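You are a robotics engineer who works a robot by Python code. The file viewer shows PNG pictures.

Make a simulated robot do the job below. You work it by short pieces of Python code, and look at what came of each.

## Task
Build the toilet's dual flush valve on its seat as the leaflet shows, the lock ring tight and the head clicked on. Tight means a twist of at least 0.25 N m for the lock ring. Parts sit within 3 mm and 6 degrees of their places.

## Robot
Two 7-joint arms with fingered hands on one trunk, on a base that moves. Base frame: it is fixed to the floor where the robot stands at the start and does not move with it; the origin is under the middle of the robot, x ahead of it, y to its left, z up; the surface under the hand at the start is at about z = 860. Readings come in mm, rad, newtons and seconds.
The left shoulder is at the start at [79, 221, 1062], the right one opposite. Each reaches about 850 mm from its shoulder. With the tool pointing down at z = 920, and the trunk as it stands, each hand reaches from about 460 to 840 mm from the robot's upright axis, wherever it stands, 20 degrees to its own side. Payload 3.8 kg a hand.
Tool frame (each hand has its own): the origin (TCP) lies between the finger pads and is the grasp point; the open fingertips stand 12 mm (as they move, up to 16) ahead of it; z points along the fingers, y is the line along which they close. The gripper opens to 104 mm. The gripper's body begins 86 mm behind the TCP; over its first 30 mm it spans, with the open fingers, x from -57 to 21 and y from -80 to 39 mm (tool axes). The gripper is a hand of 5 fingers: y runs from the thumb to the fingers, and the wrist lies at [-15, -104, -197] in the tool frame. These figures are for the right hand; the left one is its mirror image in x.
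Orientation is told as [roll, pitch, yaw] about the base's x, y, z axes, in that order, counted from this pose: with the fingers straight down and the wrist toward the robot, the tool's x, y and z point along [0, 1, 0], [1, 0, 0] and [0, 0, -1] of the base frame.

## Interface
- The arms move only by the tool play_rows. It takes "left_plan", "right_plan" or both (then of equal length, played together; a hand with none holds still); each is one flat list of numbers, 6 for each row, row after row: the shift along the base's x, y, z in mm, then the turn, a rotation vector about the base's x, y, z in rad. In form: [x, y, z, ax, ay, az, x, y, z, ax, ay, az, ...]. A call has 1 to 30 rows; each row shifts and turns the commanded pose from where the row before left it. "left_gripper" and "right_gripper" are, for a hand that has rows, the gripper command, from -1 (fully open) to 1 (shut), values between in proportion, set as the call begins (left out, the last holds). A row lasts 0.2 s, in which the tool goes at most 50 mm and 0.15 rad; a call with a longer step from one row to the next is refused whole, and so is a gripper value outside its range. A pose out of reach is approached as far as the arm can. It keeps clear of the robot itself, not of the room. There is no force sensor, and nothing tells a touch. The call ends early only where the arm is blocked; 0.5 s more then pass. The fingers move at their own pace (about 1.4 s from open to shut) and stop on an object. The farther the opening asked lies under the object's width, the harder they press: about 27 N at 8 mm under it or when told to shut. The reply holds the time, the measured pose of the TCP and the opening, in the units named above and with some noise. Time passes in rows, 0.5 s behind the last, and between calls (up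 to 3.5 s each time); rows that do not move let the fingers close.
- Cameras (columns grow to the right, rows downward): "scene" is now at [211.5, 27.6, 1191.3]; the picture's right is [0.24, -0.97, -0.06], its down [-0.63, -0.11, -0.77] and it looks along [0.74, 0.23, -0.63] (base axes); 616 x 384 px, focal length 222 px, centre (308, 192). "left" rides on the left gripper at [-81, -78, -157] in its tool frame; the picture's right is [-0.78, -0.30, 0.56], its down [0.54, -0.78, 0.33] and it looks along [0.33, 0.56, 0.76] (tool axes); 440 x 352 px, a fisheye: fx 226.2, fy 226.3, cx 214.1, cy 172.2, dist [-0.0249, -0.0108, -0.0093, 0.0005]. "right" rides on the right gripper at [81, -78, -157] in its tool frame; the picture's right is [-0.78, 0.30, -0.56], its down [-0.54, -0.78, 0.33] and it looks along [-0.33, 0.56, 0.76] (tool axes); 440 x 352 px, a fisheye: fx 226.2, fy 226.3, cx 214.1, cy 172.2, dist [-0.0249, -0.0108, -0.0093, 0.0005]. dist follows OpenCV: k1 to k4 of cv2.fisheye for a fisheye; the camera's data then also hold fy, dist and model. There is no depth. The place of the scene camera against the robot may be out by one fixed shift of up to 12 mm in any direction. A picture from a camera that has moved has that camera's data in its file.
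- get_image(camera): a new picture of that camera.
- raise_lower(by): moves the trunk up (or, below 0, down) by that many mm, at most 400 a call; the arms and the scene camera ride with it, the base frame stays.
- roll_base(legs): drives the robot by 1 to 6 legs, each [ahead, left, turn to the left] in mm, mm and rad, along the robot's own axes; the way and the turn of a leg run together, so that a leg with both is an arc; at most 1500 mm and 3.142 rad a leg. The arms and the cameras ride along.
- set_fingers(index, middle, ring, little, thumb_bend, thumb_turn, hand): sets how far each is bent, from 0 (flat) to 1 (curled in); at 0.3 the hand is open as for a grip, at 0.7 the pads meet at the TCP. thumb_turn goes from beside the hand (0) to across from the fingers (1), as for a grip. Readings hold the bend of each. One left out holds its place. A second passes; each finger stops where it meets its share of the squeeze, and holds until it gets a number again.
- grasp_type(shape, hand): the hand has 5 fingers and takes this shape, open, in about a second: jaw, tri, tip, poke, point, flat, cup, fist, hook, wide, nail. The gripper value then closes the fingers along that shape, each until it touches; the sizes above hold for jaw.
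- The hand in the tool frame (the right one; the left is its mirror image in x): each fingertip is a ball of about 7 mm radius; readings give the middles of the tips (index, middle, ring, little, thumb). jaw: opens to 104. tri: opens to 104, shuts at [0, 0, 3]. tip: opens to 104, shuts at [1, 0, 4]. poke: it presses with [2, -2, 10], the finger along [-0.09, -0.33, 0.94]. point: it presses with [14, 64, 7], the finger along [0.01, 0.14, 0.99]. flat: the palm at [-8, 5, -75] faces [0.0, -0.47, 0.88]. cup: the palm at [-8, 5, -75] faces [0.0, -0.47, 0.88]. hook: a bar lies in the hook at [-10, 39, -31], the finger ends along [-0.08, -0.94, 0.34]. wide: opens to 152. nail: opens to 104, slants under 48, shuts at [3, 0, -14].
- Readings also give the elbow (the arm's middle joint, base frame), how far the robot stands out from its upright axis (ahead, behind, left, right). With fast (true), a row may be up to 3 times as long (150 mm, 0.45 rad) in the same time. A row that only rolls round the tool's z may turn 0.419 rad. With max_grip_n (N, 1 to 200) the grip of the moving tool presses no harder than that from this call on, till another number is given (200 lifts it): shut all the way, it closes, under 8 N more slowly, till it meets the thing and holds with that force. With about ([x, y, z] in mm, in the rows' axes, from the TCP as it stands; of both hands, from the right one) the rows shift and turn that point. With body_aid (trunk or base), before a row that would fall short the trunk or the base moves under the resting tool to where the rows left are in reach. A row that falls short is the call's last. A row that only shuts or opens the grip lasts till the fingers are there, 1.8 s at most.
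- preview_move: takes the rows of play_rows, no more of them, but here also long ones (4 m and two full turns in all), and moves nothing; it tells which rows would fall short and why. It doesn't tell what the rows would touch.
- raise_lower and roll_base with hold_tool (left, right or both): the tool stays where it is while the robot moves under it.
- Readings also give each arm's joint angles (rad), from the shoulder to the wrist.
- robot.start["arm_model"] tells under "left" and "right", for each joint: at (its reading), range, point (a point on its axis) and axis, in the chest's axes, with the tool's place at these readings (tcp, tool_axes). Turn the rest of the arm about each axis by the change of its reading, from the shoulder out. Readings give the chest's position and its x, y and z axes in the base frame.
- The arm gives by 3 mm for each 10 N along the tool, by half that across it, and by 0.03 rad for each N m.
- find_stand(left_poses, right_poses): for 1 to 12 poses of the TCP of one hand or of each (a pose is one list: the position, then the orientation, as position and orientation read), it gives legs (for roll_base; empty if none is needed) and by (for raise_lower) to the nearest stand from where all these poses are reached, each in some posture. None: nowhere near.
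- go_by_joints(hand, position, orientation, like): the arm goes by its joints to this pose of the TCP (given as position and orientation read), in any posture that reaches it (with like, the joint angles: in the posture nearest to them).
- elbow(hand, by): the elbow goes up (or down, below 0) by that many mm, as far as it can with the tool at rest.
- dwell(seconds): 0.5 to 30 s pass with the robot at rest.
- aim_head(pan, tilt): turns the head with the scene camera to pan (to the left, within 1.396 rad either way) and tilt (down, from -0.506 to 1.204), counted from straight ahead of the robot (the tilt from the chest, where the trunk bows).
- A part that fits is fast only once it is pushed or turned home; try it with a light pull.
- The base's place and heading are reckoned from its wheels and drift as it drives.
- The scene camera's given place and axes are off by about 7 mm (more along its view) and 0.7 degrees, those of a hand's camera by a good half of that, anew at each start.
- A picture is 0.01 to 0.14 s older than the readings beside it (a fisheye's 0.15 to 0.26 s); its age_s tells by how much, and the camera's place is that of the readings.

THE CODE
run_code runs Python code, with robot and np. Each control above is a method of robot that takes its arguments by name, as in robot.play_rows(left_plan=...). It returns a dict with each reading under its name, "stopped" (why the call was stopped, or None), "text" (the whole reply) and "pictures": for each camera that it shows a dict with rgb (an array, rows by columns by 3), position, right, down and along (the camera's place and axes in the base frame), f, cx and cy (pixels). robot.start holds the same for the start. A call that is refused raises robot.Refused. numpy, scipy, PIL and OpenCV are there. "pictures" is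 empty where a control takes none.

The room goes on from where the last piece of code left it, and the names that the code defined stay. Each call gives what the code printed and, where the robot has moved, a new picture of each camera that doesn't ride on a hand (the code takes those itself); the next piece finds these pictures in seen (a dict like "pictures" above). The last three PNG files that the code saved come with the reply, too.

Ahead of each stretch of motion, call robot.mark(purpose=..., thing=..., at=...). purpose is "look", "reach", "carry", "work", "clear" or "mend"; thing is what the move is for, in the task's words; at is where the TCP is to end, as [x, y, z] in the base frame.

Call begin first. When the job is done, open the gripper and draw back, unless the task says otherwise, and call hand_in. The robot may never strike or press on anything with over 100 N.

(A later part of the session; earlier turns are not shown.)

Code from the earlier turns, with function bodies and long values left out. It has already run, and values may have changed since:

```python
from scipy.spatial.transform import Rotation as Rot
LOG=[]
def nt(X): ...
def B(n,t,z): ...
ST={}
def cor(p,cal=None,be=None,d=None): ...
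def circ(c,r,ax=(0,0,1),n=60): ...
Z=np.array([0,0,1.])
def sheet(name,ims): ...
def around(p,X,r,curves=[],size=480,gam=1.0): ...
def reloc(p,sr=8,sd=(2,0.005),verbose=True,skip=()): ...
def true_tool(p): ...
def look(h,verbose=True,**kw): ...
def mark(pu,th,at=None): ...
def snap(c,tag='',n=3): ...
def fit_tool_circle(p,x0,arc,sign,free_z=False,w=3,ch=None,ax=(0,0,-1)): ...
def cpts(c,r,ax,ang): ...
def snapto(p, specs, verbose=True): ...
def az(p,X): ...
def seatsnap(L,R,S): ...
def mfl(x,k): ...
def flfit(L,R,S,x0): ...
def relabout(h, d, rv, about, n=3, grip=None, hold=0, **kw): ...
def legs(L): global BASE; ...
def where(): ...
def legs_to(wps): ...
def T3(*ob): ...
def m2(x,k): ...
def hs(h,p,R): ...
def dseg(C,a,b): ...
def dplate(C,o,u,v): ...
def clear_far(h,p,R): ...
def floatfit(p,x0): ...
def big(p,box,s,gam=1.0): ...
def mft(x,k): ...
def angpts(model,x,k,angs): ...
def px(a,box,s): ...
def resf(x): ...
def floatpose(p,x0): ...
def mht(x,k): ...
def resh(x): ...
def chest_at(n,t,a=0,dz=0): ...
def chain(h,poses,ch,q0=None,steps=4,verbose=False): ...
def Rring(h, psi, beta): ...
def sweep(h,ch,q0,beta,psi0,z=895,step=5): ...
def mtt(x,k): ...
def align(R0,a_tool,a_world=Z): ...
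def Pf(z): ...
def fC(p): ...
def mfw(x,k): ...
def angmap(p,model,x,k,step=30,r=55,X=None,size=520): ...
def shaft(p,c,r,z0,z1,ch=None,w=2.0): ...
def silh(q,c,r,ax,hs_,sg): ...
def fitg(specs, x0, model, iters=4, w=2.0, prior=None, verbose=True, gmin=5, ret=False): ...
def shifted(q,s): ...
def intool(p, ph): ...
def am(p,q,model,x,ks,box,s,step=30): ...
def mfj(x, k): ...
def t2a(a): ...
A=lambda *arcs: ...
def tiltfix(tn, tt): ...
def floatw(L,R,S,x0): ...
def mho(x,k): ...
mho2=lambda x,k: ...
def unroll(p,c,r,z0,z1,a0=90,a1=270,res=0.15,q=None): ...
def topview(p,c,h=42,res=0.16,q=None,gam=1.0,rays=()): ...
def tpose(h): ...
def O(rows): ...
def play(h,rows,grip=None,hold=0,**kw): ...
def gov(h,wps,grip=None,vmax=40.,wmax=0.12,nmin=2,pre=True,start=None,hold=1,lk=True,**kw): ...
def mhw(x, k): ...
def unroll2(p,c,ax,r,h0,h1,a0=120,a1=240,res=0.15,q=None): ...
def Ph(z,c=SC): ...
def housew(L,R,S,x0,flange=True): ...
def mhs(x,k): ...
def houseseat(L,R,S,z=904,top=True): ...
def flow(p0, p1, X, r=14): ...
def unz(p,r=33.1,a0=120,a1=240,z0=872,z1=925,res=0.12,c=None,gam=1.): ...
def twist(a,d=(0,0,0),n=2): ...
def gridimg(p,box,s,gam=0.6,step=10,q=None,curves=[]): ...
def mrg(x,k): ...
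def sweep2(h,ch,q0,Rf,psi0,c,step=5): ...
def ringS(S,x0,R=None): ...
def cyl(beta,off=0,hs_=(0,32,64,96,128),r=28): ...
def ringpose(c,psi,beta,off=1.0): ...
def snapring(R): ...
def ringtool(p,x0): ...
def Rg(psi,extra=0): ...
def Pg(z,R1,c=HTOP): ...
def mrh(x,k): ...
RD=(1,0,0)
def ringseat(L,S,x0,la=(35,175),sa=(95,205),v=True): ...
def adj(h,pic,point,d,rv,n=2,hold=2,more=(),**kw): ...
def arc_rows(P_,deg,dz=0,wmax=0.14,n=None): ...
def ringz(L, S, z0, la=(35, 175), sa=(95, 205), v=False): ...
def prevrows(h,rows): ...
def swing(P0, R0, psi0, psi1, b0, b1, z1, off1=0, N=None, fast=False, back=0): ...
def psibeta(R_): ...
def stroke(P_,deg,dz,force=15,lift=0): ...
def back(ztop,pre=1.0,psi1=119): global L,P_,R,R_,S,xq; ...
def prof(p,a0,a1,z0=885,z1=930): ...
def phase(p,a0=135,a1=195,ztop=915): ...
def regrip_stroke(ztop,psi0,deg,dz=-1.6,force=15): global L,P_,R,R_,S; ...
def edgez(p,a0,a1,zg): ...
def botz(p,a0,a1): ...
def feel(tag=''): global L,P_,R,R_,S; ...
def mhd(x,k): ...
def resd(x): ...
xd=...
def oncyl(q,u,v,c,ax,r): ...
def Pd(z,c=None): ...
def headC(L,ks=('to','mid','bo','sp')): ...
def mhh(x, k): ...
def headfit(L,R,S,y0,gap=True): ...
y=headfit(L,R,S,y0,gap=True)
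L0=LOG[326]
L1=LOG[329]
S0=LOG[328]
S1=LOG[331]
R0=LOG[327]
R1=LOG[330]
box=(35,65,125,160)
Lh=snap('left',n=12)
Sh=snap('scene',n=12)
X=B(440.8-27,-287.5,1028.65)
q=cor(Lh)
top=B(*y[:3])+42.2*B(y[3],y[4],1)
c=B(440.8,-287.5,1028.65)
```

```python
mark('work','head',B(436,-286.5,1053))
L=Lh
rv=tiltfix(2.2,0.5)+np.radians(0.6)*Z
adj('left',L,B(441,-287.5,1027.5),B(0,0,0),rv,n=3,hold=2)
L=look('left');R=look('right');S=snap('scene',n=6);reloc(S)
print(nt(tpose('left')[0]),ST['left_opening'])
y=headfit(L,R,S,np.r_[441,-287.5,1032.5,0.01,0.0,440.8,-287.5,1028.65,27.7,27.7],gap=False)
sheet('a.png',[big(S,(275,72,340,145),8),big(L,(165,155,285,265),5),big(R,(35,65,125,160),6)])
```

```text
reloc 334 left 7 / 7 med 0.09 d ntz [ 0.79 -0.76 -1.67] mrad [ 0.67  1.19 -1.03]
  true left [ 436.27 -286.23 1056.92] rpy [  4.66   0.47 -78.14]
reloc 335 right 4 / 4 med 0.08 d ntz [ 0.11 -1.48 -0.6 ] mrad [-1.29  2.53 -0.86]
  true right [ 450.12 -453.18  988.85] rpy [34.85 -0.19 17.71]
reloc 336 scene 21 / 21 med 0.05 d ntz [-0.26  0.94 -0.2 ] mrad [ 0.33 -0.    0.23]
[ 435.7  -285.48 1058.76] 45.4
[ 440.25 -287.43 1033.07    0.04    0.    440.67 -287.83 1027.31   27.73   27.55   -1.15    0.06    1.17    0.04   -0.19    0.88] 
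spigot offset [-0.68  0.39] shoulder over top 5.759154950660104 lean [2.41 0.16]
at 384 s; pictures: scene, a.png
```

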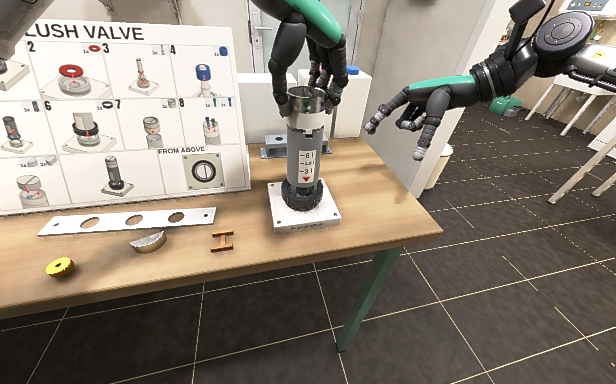

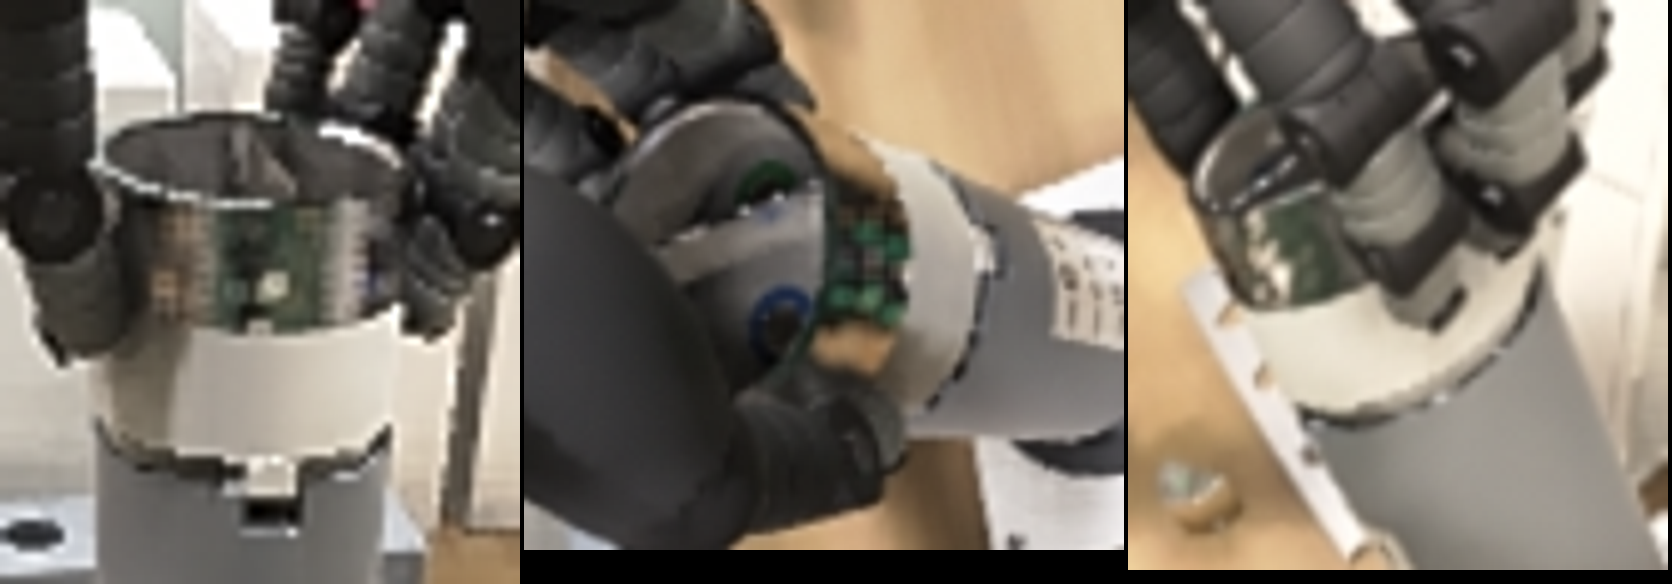

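```python
y=headfit(L,R,S,np.r_[441,-287.5,1033.5,0.02,0.0,440.8,-287.5,1028.65,27.7,27.7],gap=True)
c=B(440.8,-287.5,1028.65)
sheet('a.png',[unroll2(S,c,Z,27.6,-12,46,85,255,0.08)])
sheet('b.png',[unroll2(R,c,Z,27.6,-12,46,170,350,0.08)])
sheet('c.png',[unroll2(L,c,Z,27.6,-12,46,80,230,0.08)])
print(nt(cor(R)['position']))
```

```text
[ 443.96 -287.32 1032.26    0.04   -0.01  443.66 -288.52 1025.38   28.62   27.61   -0.65   -1.75   -3.1    -3.02    0.39    1.63] 
spigot offset [0.04 1.26] shoulder over top 6.879385767403619 lean [ 2.37 -0.63]
[ 383.95 -501.83 1168.49]
at 384 s; pictures: a.png, b.png, c.png
```

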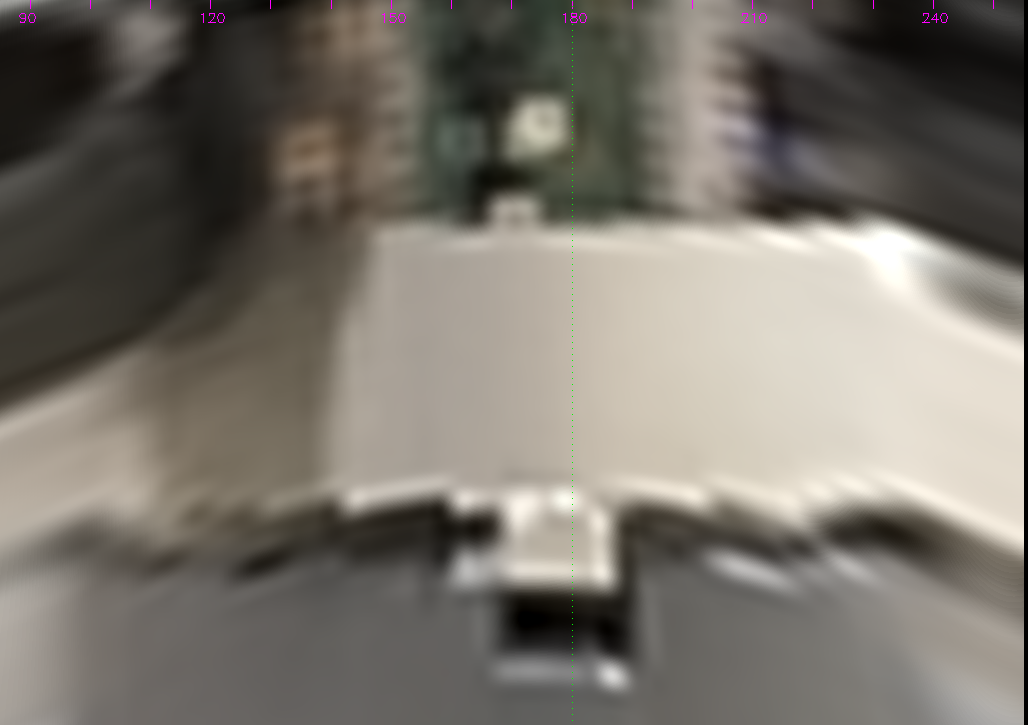

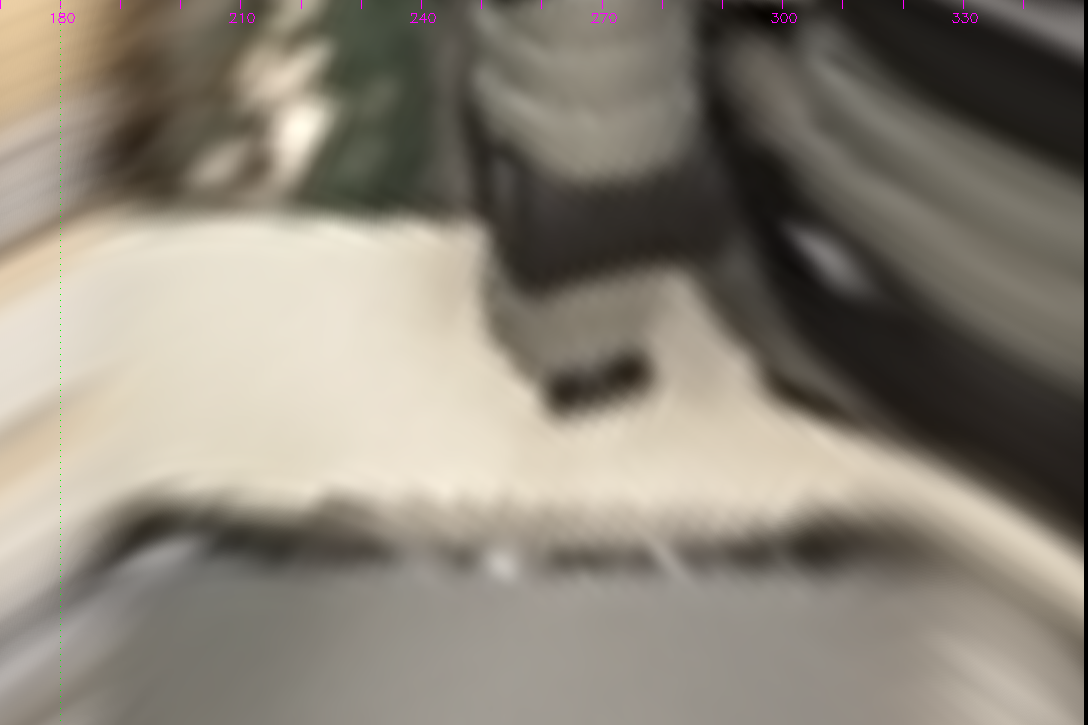

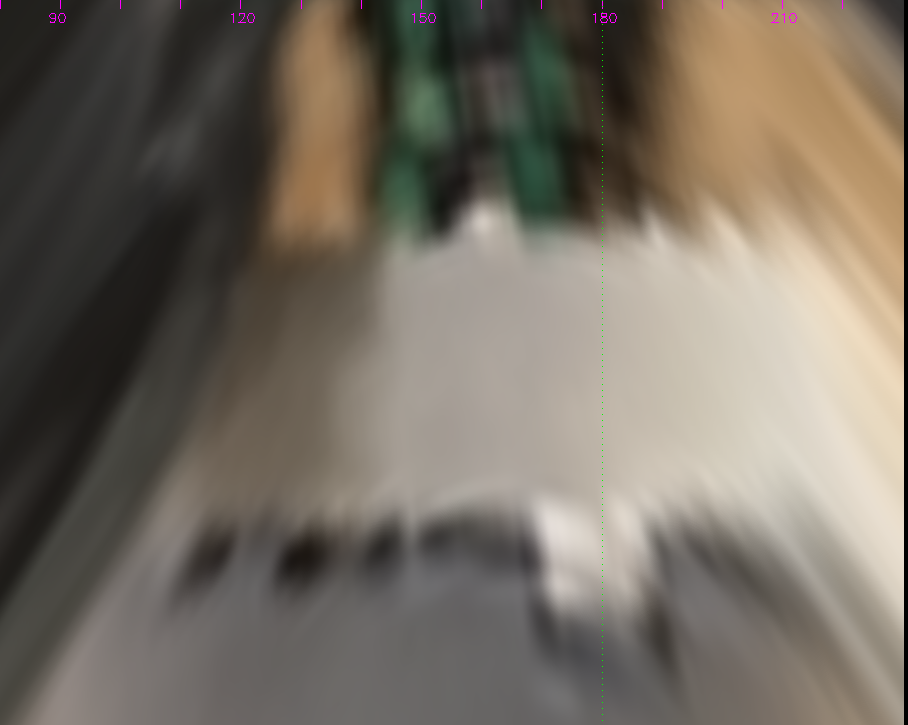

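```python
def hview(L,R,S,name='a.png'):
    sheet(name,[around(p,B(440.8,-287.5,1040),42,size=520) for p in (S,L,R)])
rows=[np.r_[B(0.3,-0.1,2.6),0,0,0],np.r_[B(0.9,-0.35,0),0,0,0],np.r_[B(0.8,-0.25,0),0,0,0],np.zeros(6),np.r_[B(0,0,-1.5),0,0,0],np.r_[B(0,0,-1.5),0,0,0]]
play('left',rows,hold=2)
L=look('left');R=look('right');S=snap('scene',n=6);reloc(S)
print(nt(tpose('left')[0]),ST['left_opening'])
y=headfit(L,R,S,np.r_[441,-287.5,1031.5,0.03,0.0,440.8,-287.5,1028.65,27.7,27.7],gap=False)
sheet('a.png',[big(S,(275,72,340,145),8),big(L,(165,155,285,265),5),big(R,(35,65,125,160),6)])
```

```text
reloc 337 left 8 / 10 med 0.14 d ntz [ 1.74  0.7  -0.73] mrad [-0.2   0.5  -0.89]
  true left [ 436.86 -286.26 1057.55] rpy [  4.61   0.64 -78.18]
reloc 338 right 4 / 4 med 0.1 d ntz [ 0.41 -1.06 -0.51] mrad [-1.91  2.61 -0.46]
  true right [ 450.34 -452.65  989.  ] rpy [34.81 -0.17 17.74]
reloc 339 scene 21 / 21 med 0.04 d ntz [-0.34  0.94 -0.1 ] mrad [0.15 0.07 0.04]
[ 435.28 -286.89 1058.32] 45.4
[ 440.72 -287.15 1033.24    0.04   -0.    440.77 -287.65 1015.32   27.68   27.34    1.47   -1.4    -2.85    0.05   -0.48    0.83] 
spigot offset [-0.3   0.51] shoulder over top 17.915368329900957 lean [ 2.31 -0.1 ]
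at 386 s; pictures: scene, a.png
```

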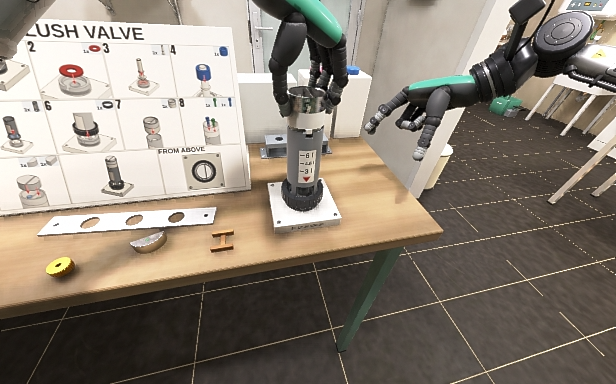

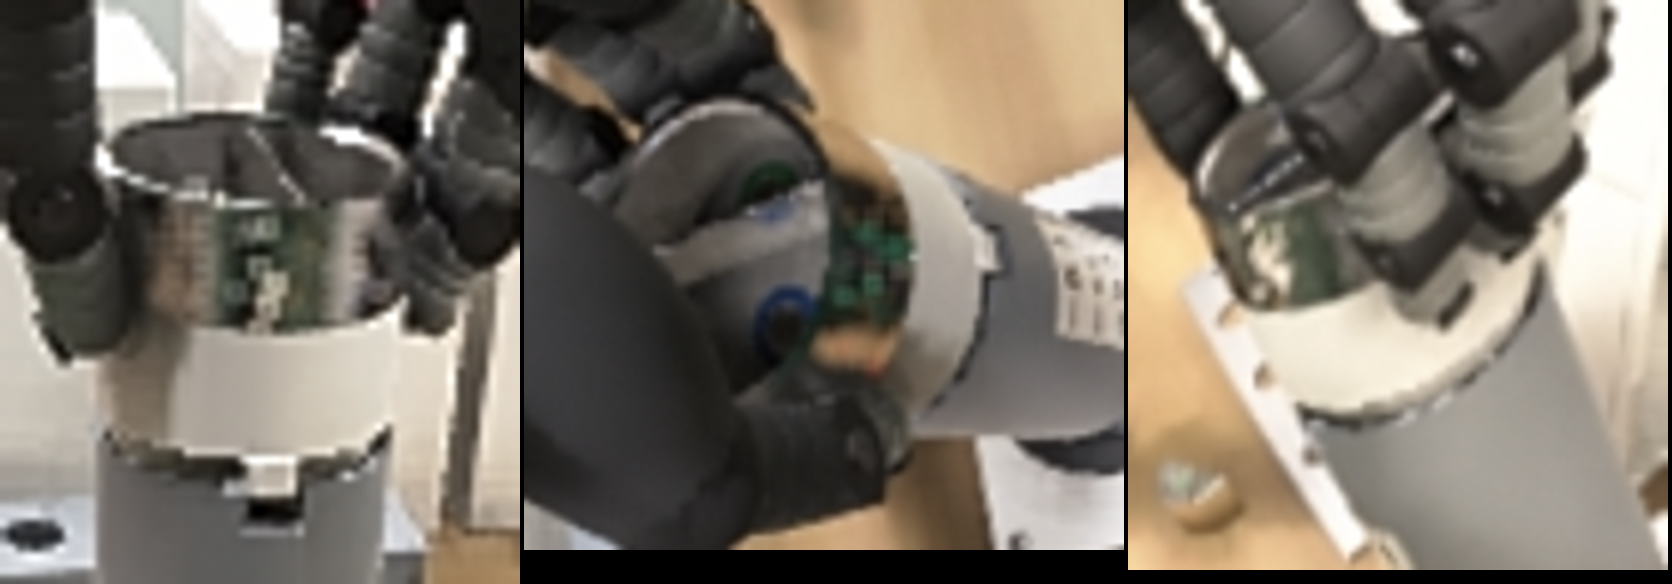

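```python
rows=[np.r_[B(0.2,-0.15,-2),0,0,0],np.r_[B(0.2,-0.15,-2),0,0,0]]
play('left',rows,hold=2)
L=look('left');R=look('right');S=snap('scene',n=6);reloc(S)
print(nt(tpose('left')[0]),ST['left_opening'])
y=headfit(L,R,S,np.r_[441,-287.5,1031.5,0.03,0.0,440.8,-287.5,1028.65,27.7,27.7],gap=False)
sheet('a.png',[big(S,(275,72,340,145),8),big(L,(165,155,285,265),5),big(R,(35,65,125,160),6)])
```

```text
reloc 340 left 7 / 7 med 0.05 d ntz [ 1.11 -0.99 -1.  ] mrad [-0.19 -0.55 -1.66]
  true left [ 437.64 -286.29 1055.03] rpy [  4.68   0.46 -78.12]
reloc 341 right 4 / 4 med 0.11 d ntz [ 0.31 -1.   -0.55] mrad [-1.83  2.36 -0.75]
  true right [ 450.27 -452.69  988.88] rpy [34.81 -0.19 17.72]
reloc 342 scene 21 / 21 med 0.05 d ntz [-0.35  0.97 -0.07] mrad [0.12 0.16 0.04]
[ 436.52 -285.13 1055.97] 45.4
[ 444.18 -291.02 1031.08    0.07    0.03  440.38 -287.96 1068.46   27.64   27.73   -3.45    1.05    0.71   -2.91    0.2     1.37] 
spigot offset [ 3.38 -3.27] shoulder over top -37.384952823510275 lean [3.92 1.97]
at 387 s; pictures: scene, a.png
```

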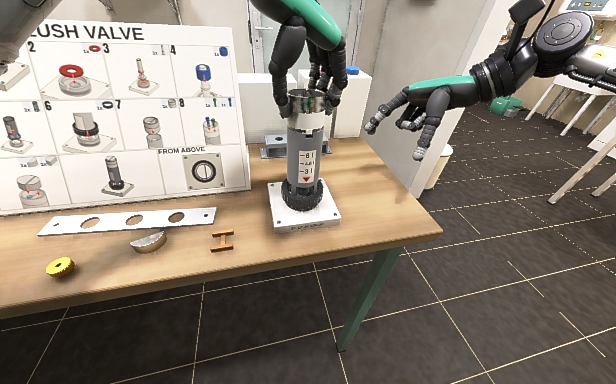

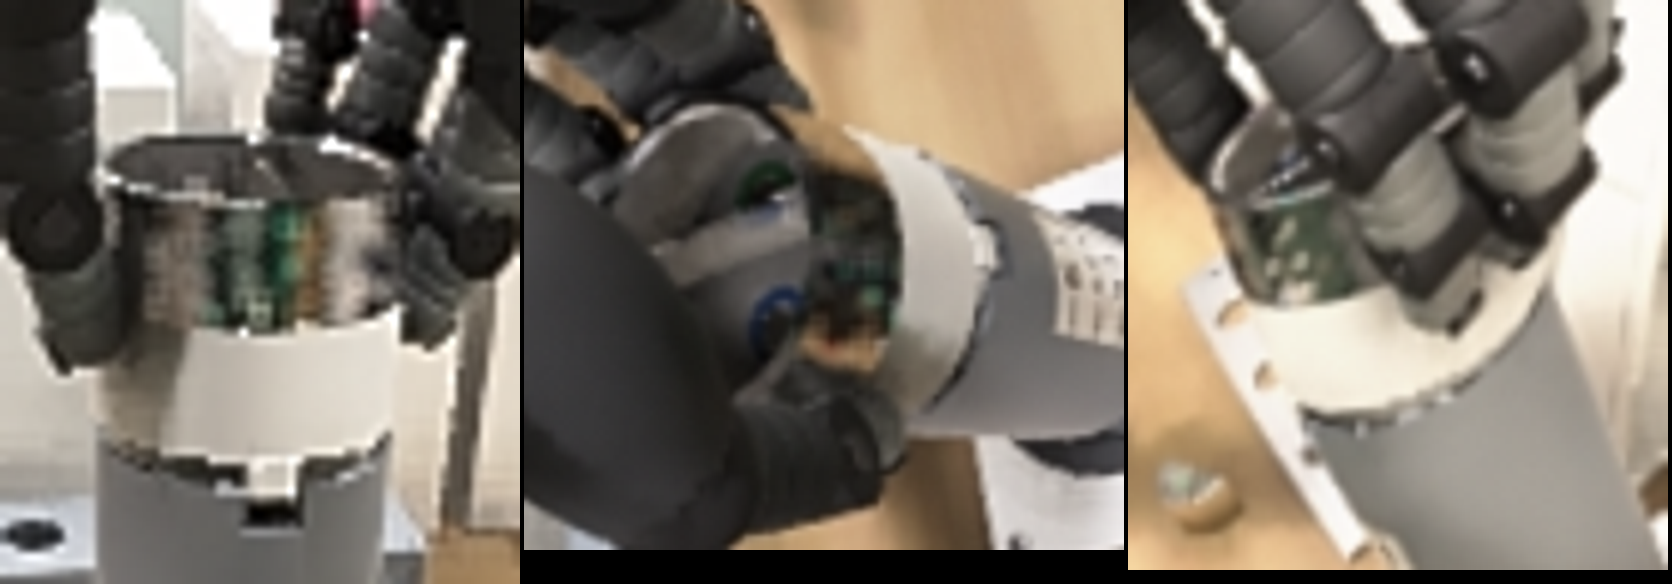

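```python
def headfit2(L,R,S,y0,show=True,extra=()):
    def m(x,k):
        c,r,ax=mhh(x,k[0])
        if k[1]=='L': c=c+x[10:13]
        if k[1]=='R': c=c+x[13:16]
        return c,r,ax
    sp=[(S,'mid',dict(arc=(125,215),sign=1)),(S,'hw',dict(side=(-1,-30,-3),sign=1)),(S,'hw',dict(side=(1,-30,-3),sign=1)),(S,'to',dict(arc=[(15,65),(300,345)],sign=1)),
        (R,'mid',dict(arc=(200,245),sign=1)),(R,'mid',dict(side=(-1,2,18),sign=1,ch=RD)),(R,'hw',dict(side=(-1,-30,-4),sign=1,ch=RD)),(R,'hw',dict(side=(1,-30,-4),sign=1,ch=RD)),
        (L,'mid',dict(arc=(125,215),sign=1)),(L,'bo',dict(side=(1,3,20),sign=-1,ch=(0,0,1))),(L,'hw',dict(side=(1,-25,-3),sign=1,ch=RD)),(L,'hw',dict(side=(-1,-30,-3),sign=1,ch=RD)),
        (S,'bo',dict(arc=[(120,160),(195,235)],sign=-1)),(L,'bo',dict(arc=[(110,160),(195,215)],sign=-1)),(R,'bo',dict(arc=(195,230),sign=-1))]+list(extra)
    sp=[(p,(k,p['cam'][0].upper()),o) for p,k,o in sp]
    y,data=fitg(sp,np.r_[y0[:10],np.zeros(6)],m,w=1.5,gmin=3,prior=lambda x:np.r_[(x[5:8]-[440.8,-287.5,1028.65])*5,(x[8]-27.7)*8,(x[9]-27.7)*8,x[10:16]*1.0],verbose=True,ret=True)
    print('spigot-end offset',y[:2]-6.2*y[3:5]-y[5:7],'shoulder offset',y[:2]-y[5:7],'over top',y[2]-y[7],'lean',np.degrees(y[3:5]))
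    if show:
        ims=[]
        for p in (S,L,R):
            k=p['cam'][0].upper()
            ims.append(around(p,B(440.8,-287.5,1045),44,[circ(*m(y,(kk,k))) for kk in ('to','mid','bo','ho')],size=520))
        sheet('a.png',ims)
    return y
y=headfit2(L,R,S,np.r_[440.5,-287.5,1031.8,0.11,0.0,440.8,-287.5,1028.65,27.7,27.7])
for i,l in ((337,0.04),(334,0.04),(329,0.06),(326,0.01)):
    headfit2(LOG[i],LOG[i+1],LOG[i+2],np.r_[440.8,-287.5,1037.3 if i==326 else 1033.5,l,0.0,440.8,-287.5,1028.65,27.7,27.7],show=False)
```

```text
fit [ 440.31 -285.99 1031.04    0.12   -0.03  440.82 -287.72 1028.65   27.73   27.41    1.14   -1.55   -1.8     0.07   -0.38    0.92] s:('mid', 'S')(14,+0.00,0.13) s:('hw', 'S')|(14,+0.01,0.11) s:('hw', 'S')|(14,-0.01,0.26) s:('to', 'S')(18,+0.12,0.25) r:('mid', 'R')(9,+0.02,0.11) r:('mid', 'R')|(8,+0.00,0.12) r:('hw', 'R')|(11,-0.26,0.26) r:('hw', 'R')|(13,-0.12,0.12) l:('mid', 'L')(16,-0.11,0.37) l:('bo', 'L')|(9,-0.49,0.49) l:('hw', 'L')|(11,+0.27,0.27) l:('hw', 'L')|(9,+0.24,0.24) s:('bo', 'S')(16,+0.14,0.38) l:('bo', 'L')(14,+0.08,0.23) r:('bo', 'R')(7,+0.14,0.24)
spigot-end offset [-1.24  1.9 ] shoulder offset [-0.5   1.73] over top 2.390780228326321 lean [ 6.76 -1.55]
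 fit [ 440.36 -285.99 1033.06    0.05   -0.02  440.81 -287.66 1028.65   27.73   27.38    0.79   -1.44   -1.35    0.17   -0.43    0.8 ] s:('mid', 'S')(14,-0.01,0.15) s:('hw', 'S')|(14,+0.00,0.12) s:('hw', 'S')|(14,-0.09,0.21) s:('to', 'S')(16,+0.15,0.48) r:('mid', 'R')(9,+0.13,0.14) r:('mid', 'R')|(8,+0.05,0.11) r:('hw', 'R')|(13,-0.17,0.30) r:('hw', 'R')|(13,-0.11,0.11) l:('mid', 'L')(14,-0.02,0.23) l:('bo', 'L')|(7,-0.16,0.16) l:('hw', 'L')|(11,+0.14,0.14) l:('hw', 'L')|(10,+0.18,0.18) s:('bo', 'S')(16,+0.16,0.34) l:('bo', 'L')(13,+0.00,0.25) r:('bo', 'R')(7,-0.12,0.25)
spigot-end offset [-0.78  1.81] shoulder offset [-0.46  1.67] over top 4.40495930594966 lean [ 2.98 -1.33]
 fit [ 440.49 -287.76 1033.24    0.04    0.    440.8  -287.84 1028.65   27.69   27.65   -0.64   -0.01    0.29   -0.11   -0.1     0.84] s:('mid', 'S')(16,-0.11,0.24) s:('hw', 'S')|(14,+0.14,0.14) s:('hw', 'S')|(14,+0.12,0.25) s:('to', 'S')(14,+0.13,0.24) r:('mid', 'R')(9,-0.01,0.13) r:('mid', 'R')|(8,-0.05,0.11) r:('hw', 'R')|(11,-0.10,0.10) r:('hw', 'R')|(13,-0.00,0.12) l:('mid', 'L')(15,-0.12,0.36) l:('bo', 'L')|(8,-0.14,0.19) l:('hw', 'L')|(11,-0.01,0.12) l:('hw', 'L')|(2,-0.49,0.50) s:('bo', 'S')(16,+0.25,0.25) l:('bo', 'L')(13,+0.11,0.24) r:('bo', 'R')(7,+0.11,0.48)
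spigot-end offset [-0.54  0.07] shoulder offset [-0.31  0.08] over top 4.591207257985843 lean [2.11 0.09]
 fit [ 440.9  -288.11 1033.07    0.05    0.01  440.79 -287.77 1028.65   27.69   27.55   -0.17    0.01    0.42   -0.17   -0.07    0.02] s:('mid', 'S')(18,+0.06,0.13) s:('hw', 'S')|(14,+0.07,0.07) s:('hw', 'S')|(14,+0.17,0.23) s:('to', 'S')(12,+0.17,0.26) r:('mid', 'R')(8,+0.02,0.12) r:('mid', 'R')|(8,-0.06,0.06) r:('hw', 'R')|(11,-0.03,0.03) r:('hw', 'R')|(13,+0.02,0.15) l:('mid', 'L')(14,-0.06,0.25) l:('bo', 'L')|(7,-0.13,0.37) l:('hw', 'L')|(11,-0.10,0.15) l:('hw', 'L')|(2,-0.27,0.37) s:('bo', 'S')(16,+0.00,0.17) l:('bo', 'L')(14,+0.12,0.25) r:('bo', 'R')(7,-0.05,0.33)
spigot-end offset [-0.2  -0.43] shoulder offset [ 0.11 -0.33] over top 4.42105656473268 lean [2.81 0.85]
 fit [ 440.34 -287.34 1036.28    0.03   -0.01  440.82 -287.82 1028.65   27.65   27.49   -0.14   -1.2    -1.22    0.03   -0.24    0.61] s:('mid', 'S')(17,+0.12,0.12) s:('hw', 'S')|(14,+0.05,0.06) s:('hw', 'S')|(14,+0.13,0.13) s:('to', 'S')(19,+0.26,0.50) r:('mid', 'R')(9,-0.00,0.12) r:('mid', 'R')|(8,-0.00,0.00) r:('hw', 'R')|(12,-0.08,0.14) r:('hw', 'R')|(12,+0.01,0.06) l:('mid', 'L')(16,-0.08,0.43) l:('bo', 'L')|(7,-0.37,0.37) l:('hw', 'L')|(11,-0.00,0.25) l:('hw', 'L')|(7,+0.14,0.39) s:('bo', 'S')(13,+0.13,0.25) l:('bo', 'L')(14,+0.18,0.18) r:('bo', 'R')(6,-0.18,0.56)
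spigot-end offset [-0.64  0.52] shoulder offset [-0.47  0.48] over top 7.629231972861589 lean [ 1.51 -0.38]
at 387 s; pictures: a.png
```

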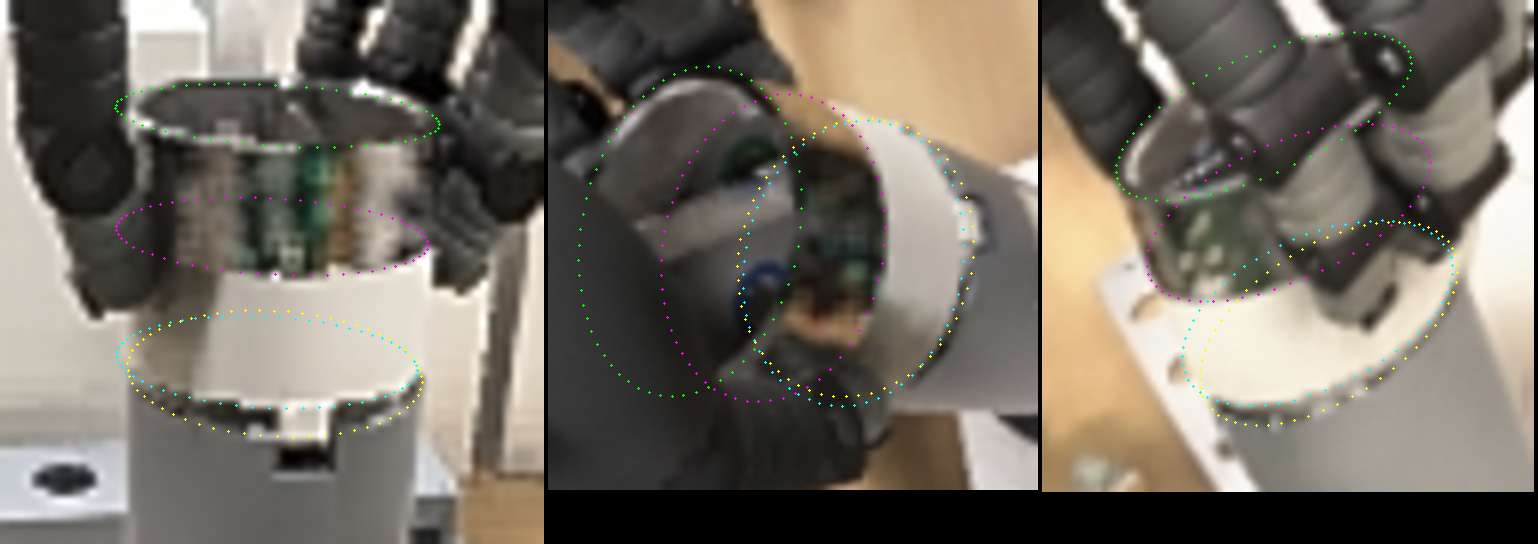

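```python
P_,_=true_tool(L)
piv=B(440.8+27,-287.5,1028.65)
rows=[np.r_[B(0.8,-0.1,3.3),0,0,0],np.r_[B(0.9,-0.1,0),0,0,0],np.r_[B(0.9,0,0),0,0,0],np.zeros(6)]
ab=piv-(P_+B(1.1,0,0));rv=tiltfix(6.0,0)/4
for i in range(4):
    ab2=Rot.from_rotvec(rv).apply(ab);rows.append(np.r_[ab-ab2+B(0,0,-0.5),rv]);ab=ab2
print(np.array([nt(r[:3]) for r in rows]))
play('left',rows,hold=2)
L=look('left');R=look('right');S=snap('scene',n=6);reloc(S)
print(nt(tpose('left')[0]),ST['left_opening'])
sheet('b.png',[big(S,(275,72,340,145),8),big(L,(165,155,285,265),5),big(R,(35,65,125,160),6)])
```

```text
[[ 0.8  -0.1   3.3 ]
 [ 0.9  -0.1   0.  ]
 [ 0.9  -0.    0.  ]
 [ 0.    0.    0.  ]
 [-0.68 -0.   -1.27]
 [-0.66 -0.   -1.29]
 [-0.64 -0.   -1.3 ]
 [-0.62  0.   -1.32]]
reloc 343 left 8 / 8 med 0.12 d ntz [ 0.8  -1.25  1.03] mrad [ 1.99  2.64 -0.07]
  true left [ 436.99 -286.41 1054.52] rpy [ 10.17  -0.69 -78.15]
reloc 344 right 5 / 5 med 0.11 d ntz [ 0.33 -1.39 -0.43] mrad [-0.43  4.22 -0.62]
  true right [ 449.86 -452.52  988.94] rpy [34.91 -0.11 17.72]
reloc 345 scene 21 / 21 med 0.05 d ntz [-0.46  1.09 -0.08] mrad [ 0.02  0.07 -0.11]
[ 436.53 -285.44 1053.92] 45.4
at 389 s; pictures: scene, b.png
```

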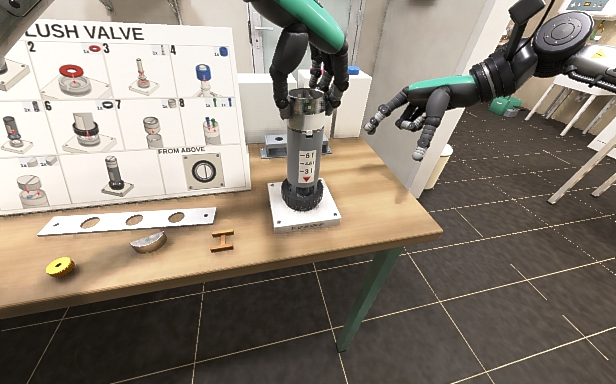

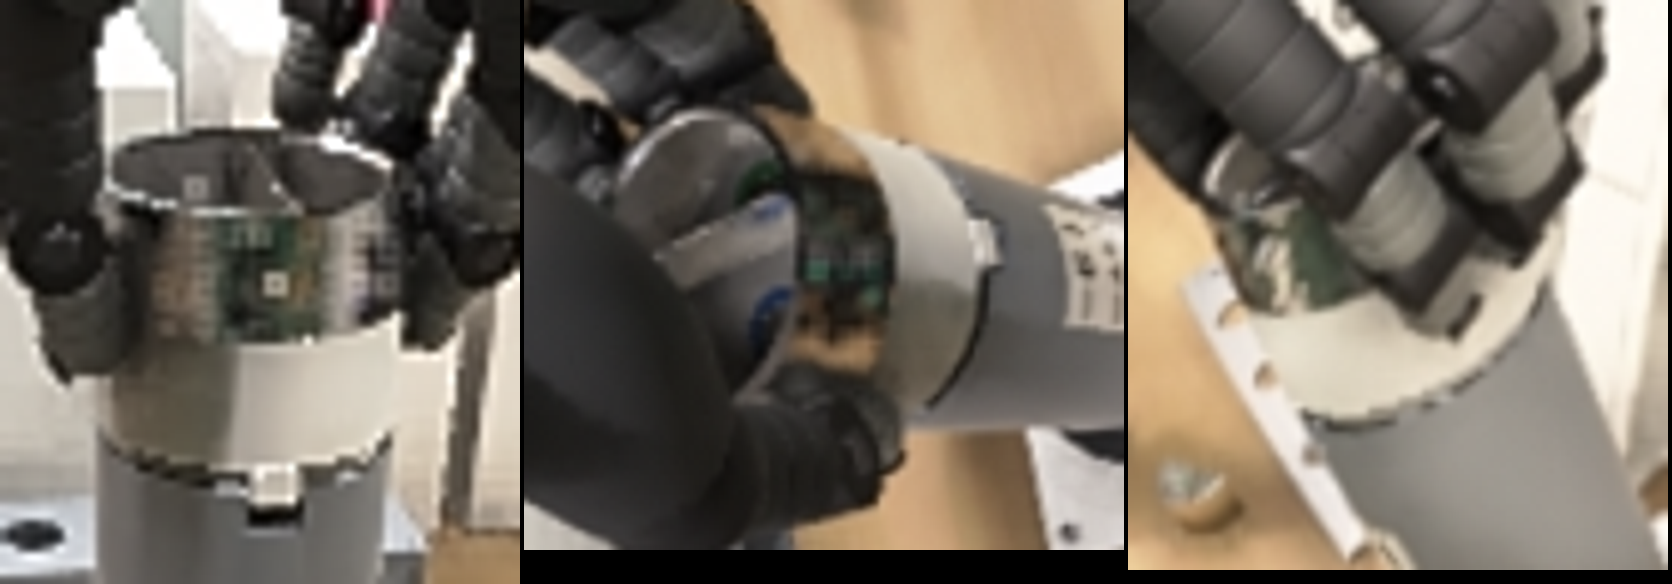

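```python
y=headfit2(L,R,S,np.r_[441,-287.7,1031,0.07,0.0,440.8,-287.5,1028.65,27.7,27.7])
c=B(440.8,-287.5,1028.65)
sheet('b.png',[unroll2(S,c,Z,27.6,-12,46,85,255,0.1),unroll2(R,c,Z,27.6,-12,46,170,350,0.1)])
```

```text
fit [ 440.43 -287.3  1031.02    0.07   -0.    440.79 -287.74 1028.65   27.71   27.59    0.07   -0.26    0.65   -0.12    0.12    0.87] s:('mid', 'S')(14,+0.06,0.26) s:('hw', 'S')|(14,+0.11,0.11) s:('hw', 'S')|(14,+0.02,0.19) s:('to', 'S')(17,+0.19,0.66) r:('mid', 'R')(8,+0.16,0.23) r:('mid', 'R')|(8,+0.00,0.07) r:('hw', 'R')|(13,-0.00,0.13) r:('hw', 'R')|(13,+0.01,0.13) l:('mid', 'L')(15,-0.03,0.30) l:('bo', 'L')|(9,-0.23,0.27) l:('hw', 'L')|(11,+0.00,0.12) l:('hw', 'L')|(11,-0.22,0.35) s:('bo', 'S')(16,-0.01,0.38) l:('bo', 'L')(14,+0.08,0.15) r:('bo', 'R')(7,-0.41,0.45)
spigot-end offset [-0.79  0.46] shoulder offset [-0.36  0.44] over top 2.371502345084764 lean [ 3.99 -0.18]
at 389 s; pictures: a.png, b.png
```

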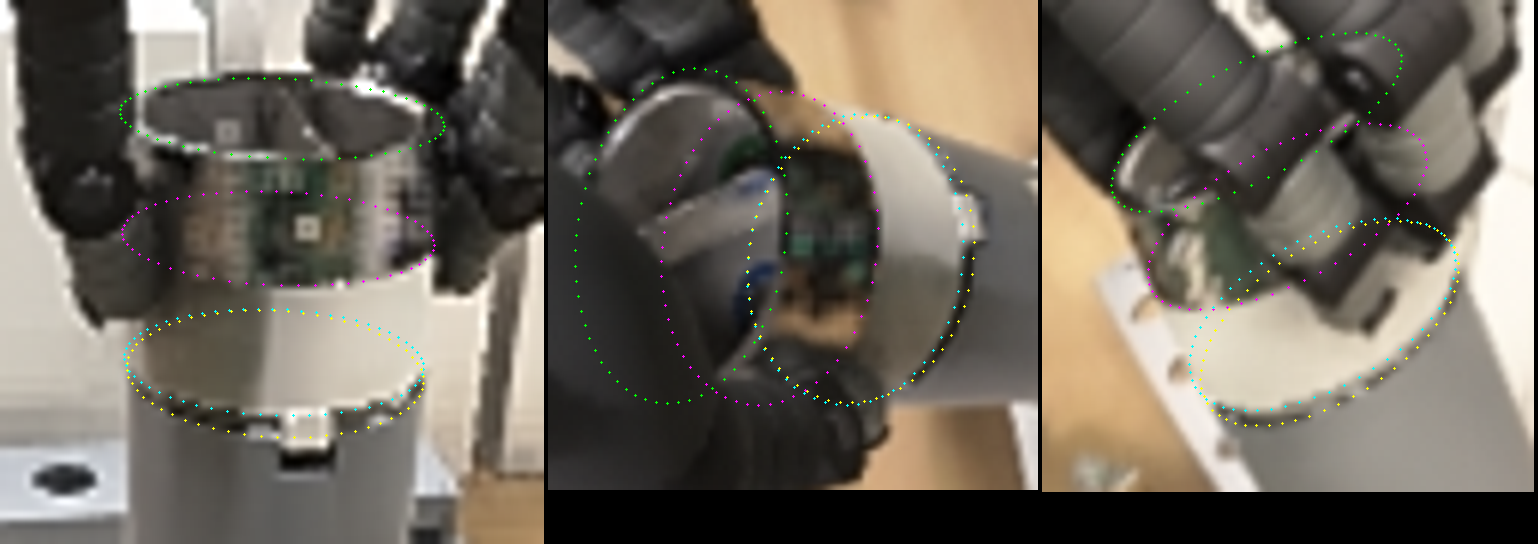

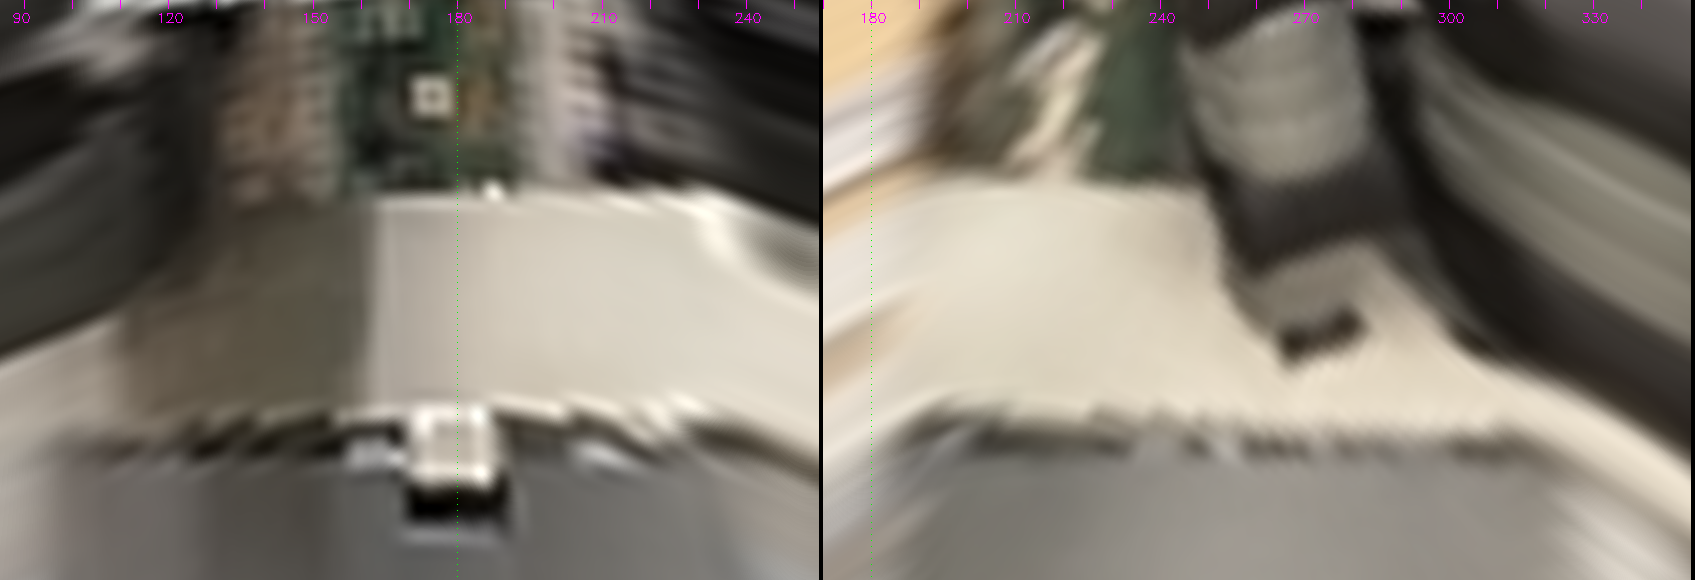

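```python
rows=[np.zeros(6)]+[np.r_[B(-0.6,0,-1.5),0,0,0]]*3
play('left',rows,grip=1,hold=2,max_grip_n=30)
L=look('left');R=look('right');S=snap('scene',n=6);reloc(S)
print(nt(tpose('left')[0]),ST['left_opening'])
sheet('b.png',[big(S,(275,72,340,145),8),big(L,(165,155,285,265),5),big(R,(35,65,125,160),6)])
```

```text
reloc 346 left 7 / 8 med 0.07 d ntz [ 0.48 -0.3  -1.15] mrad [ 0.9  -0.5  -0.24]
  true left [ 434.49 -286.53 1051.03] rpy [ 10.71  -0.9  -78.25]
reloc 347 right 4 / 4 med 0.04 d ntz [-0.07  0.18 -0.24] mrad [-0.44  1.99 -3.46]
  true right [ 449.01 -452.16  988.88] rpy [34.86 -0.25 17.62]
reloc 348 scene 21 / 21 med 0.05 d ntz [-0.6   1.08 -0.15] mrad [ 0.16 -0.08 -0.23]
[ 433.96 -286.35 1052.18] 43.1
at 390 s; pictures: scene, b.png
```

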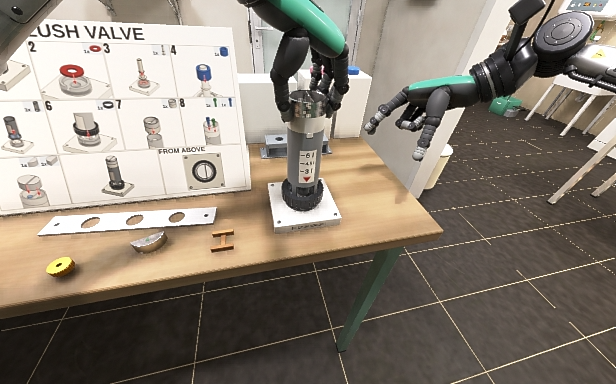

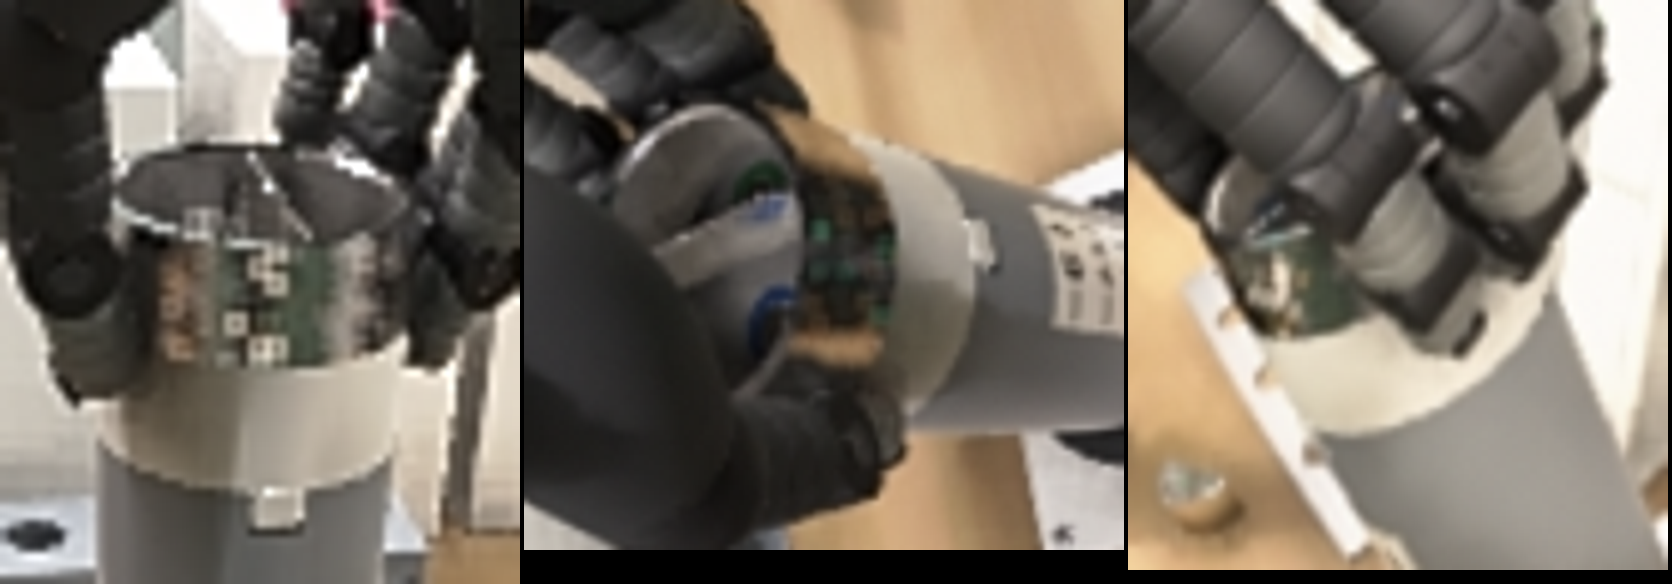

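```python
y=headfit2(L,R,S,np.r_[440.6,-287.7,1028.4,0.02,0.0,440.8,-287.5,1028.65,27.7,27.7])
Sp,Lp,Rp=S,L,R
rows=[np.r_[B(0,0,3.0),0,0,0]]*3
play('left',rows,hold=2)
L=look('left');R=look('right');S=snap('scene',n=6);reloc(S)
print(nt(tpose('left')[0]),ST['left_opening'])
sheet('b.png',[big(S,(275,72,340,145),8),big(L,(165,155,285,265),5),big(R,(35,65,125,160),6)])
y=headfit2(L,R,S,np.r_[440.6,-287.7,1028.6,0.01,0.0,440.8,-287.5,1028.65,27.7,27.7],show=False)
```

```text
fit [ 440.15 -286.95 1028.2     0.02   -0.02  440.77 -287.7  1028.65   27.7    27.65   -0.46   -0.69   -0.17   -0.58    0.29    0.46] s:('mid', 'S')(13,-0.11,0.26) s:('hw', 'S')|(14,+0.02,0.13) s:('hw', 'S')|(14,-0.15,0.33) s:('to', 'S')(16,+0.44,0.75) r:('mid', 'R')(8,+0.08,0.14) r:('mid', 'R')|(8,-0.01,0.13) r:('hw', 'R')|(11,-0.03,0.16) r:('hw', 'R')|(13,+0.00,0.12) l:('mid', 'L')(15,-0.12,0.14) l:('bo', 'L')|(8,-0.24,0.36) l:('hw', 'L')|(11,+0.12,0.24) l:('hw', 'L')|(10,-0.00,0.12) s:('bo', 'S')(16,+0.07,0.13) l:('bo', 'L')(14,+0.11,0.12) r:('bo', 'R')(7,-0.00,0.25)
spigot-end offset [-0.76  0.87] shoulder offset [-0.62  0.75] over top -0.4545150822557389 lean [ 1.29 -1.09]
reloc 349 left 9 / 9 med 0.06 d ntz [ 0.03  0.61 -1.11] mrad [1.77 0.58 1.24]
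  true left [ 435.04 -286.75 1052.55] rpy [ 10.41  -0.43 -78.31]
reloc 350 right 5 / 5 med 0.15 d ntz [ 1.69 -0.35 -0.58] mrad [ 0.57  3.66 -0.18]
  true right [ 450.7  -452.52  988.59] rpy [34.97 -0.16 17.8 ]
reloc 351 scene 21 / 21 med 0.04 d ntz [-0.52  1.29 -0.38] mrad [-0.02 -0.56 -0.49]
[ 435.05 -287.76 1053.84] 42.5
 fit [ 439.84 -286.23 1028.8    -0.     -0.05  440.81 -287.6  1028.65   27.69   27.62   -0.     -0.8     0.34    0.06    0.35    1.13] s:('mid', 'S')(16,-0.10,0.19) s:('hw', 'S')|(14,+0.00,0.00) s:('hw', 'S')|(14,-0.18,0.37) s:('to', 'S')(17,+0.09,0.35) r:('mid', 'R')(9,+0.15,0.16) r:('mid', 'R')|(8,-0.01,0.13) r:('hw', 'R')|(10,+0.02,0.12) r:('hw', 'R')|(13,-0.00,0.12) l:('mid', 'L')(14,+0.01,0.24) l:('bo', 'L')|(9,-0.38,0.38) l:('hw', 'L')|(11,+0.14,0.36) l:('hw', 'L')|(10,-0.07,0.32) s:('bo', 'S')(16,+0.14,0.14) l:('bo', 'L')(14,-0.01,0.13) r:('bo', 'R')(6,-0.05,0.30)
spigot-end offset [-0.96  1.68] shoulder offset [-0.97  1.37] over top 0.1493547922509606 lean [-0.11 -2.8 ]
at 391 s; pictures: scene, a.png, b.png
```

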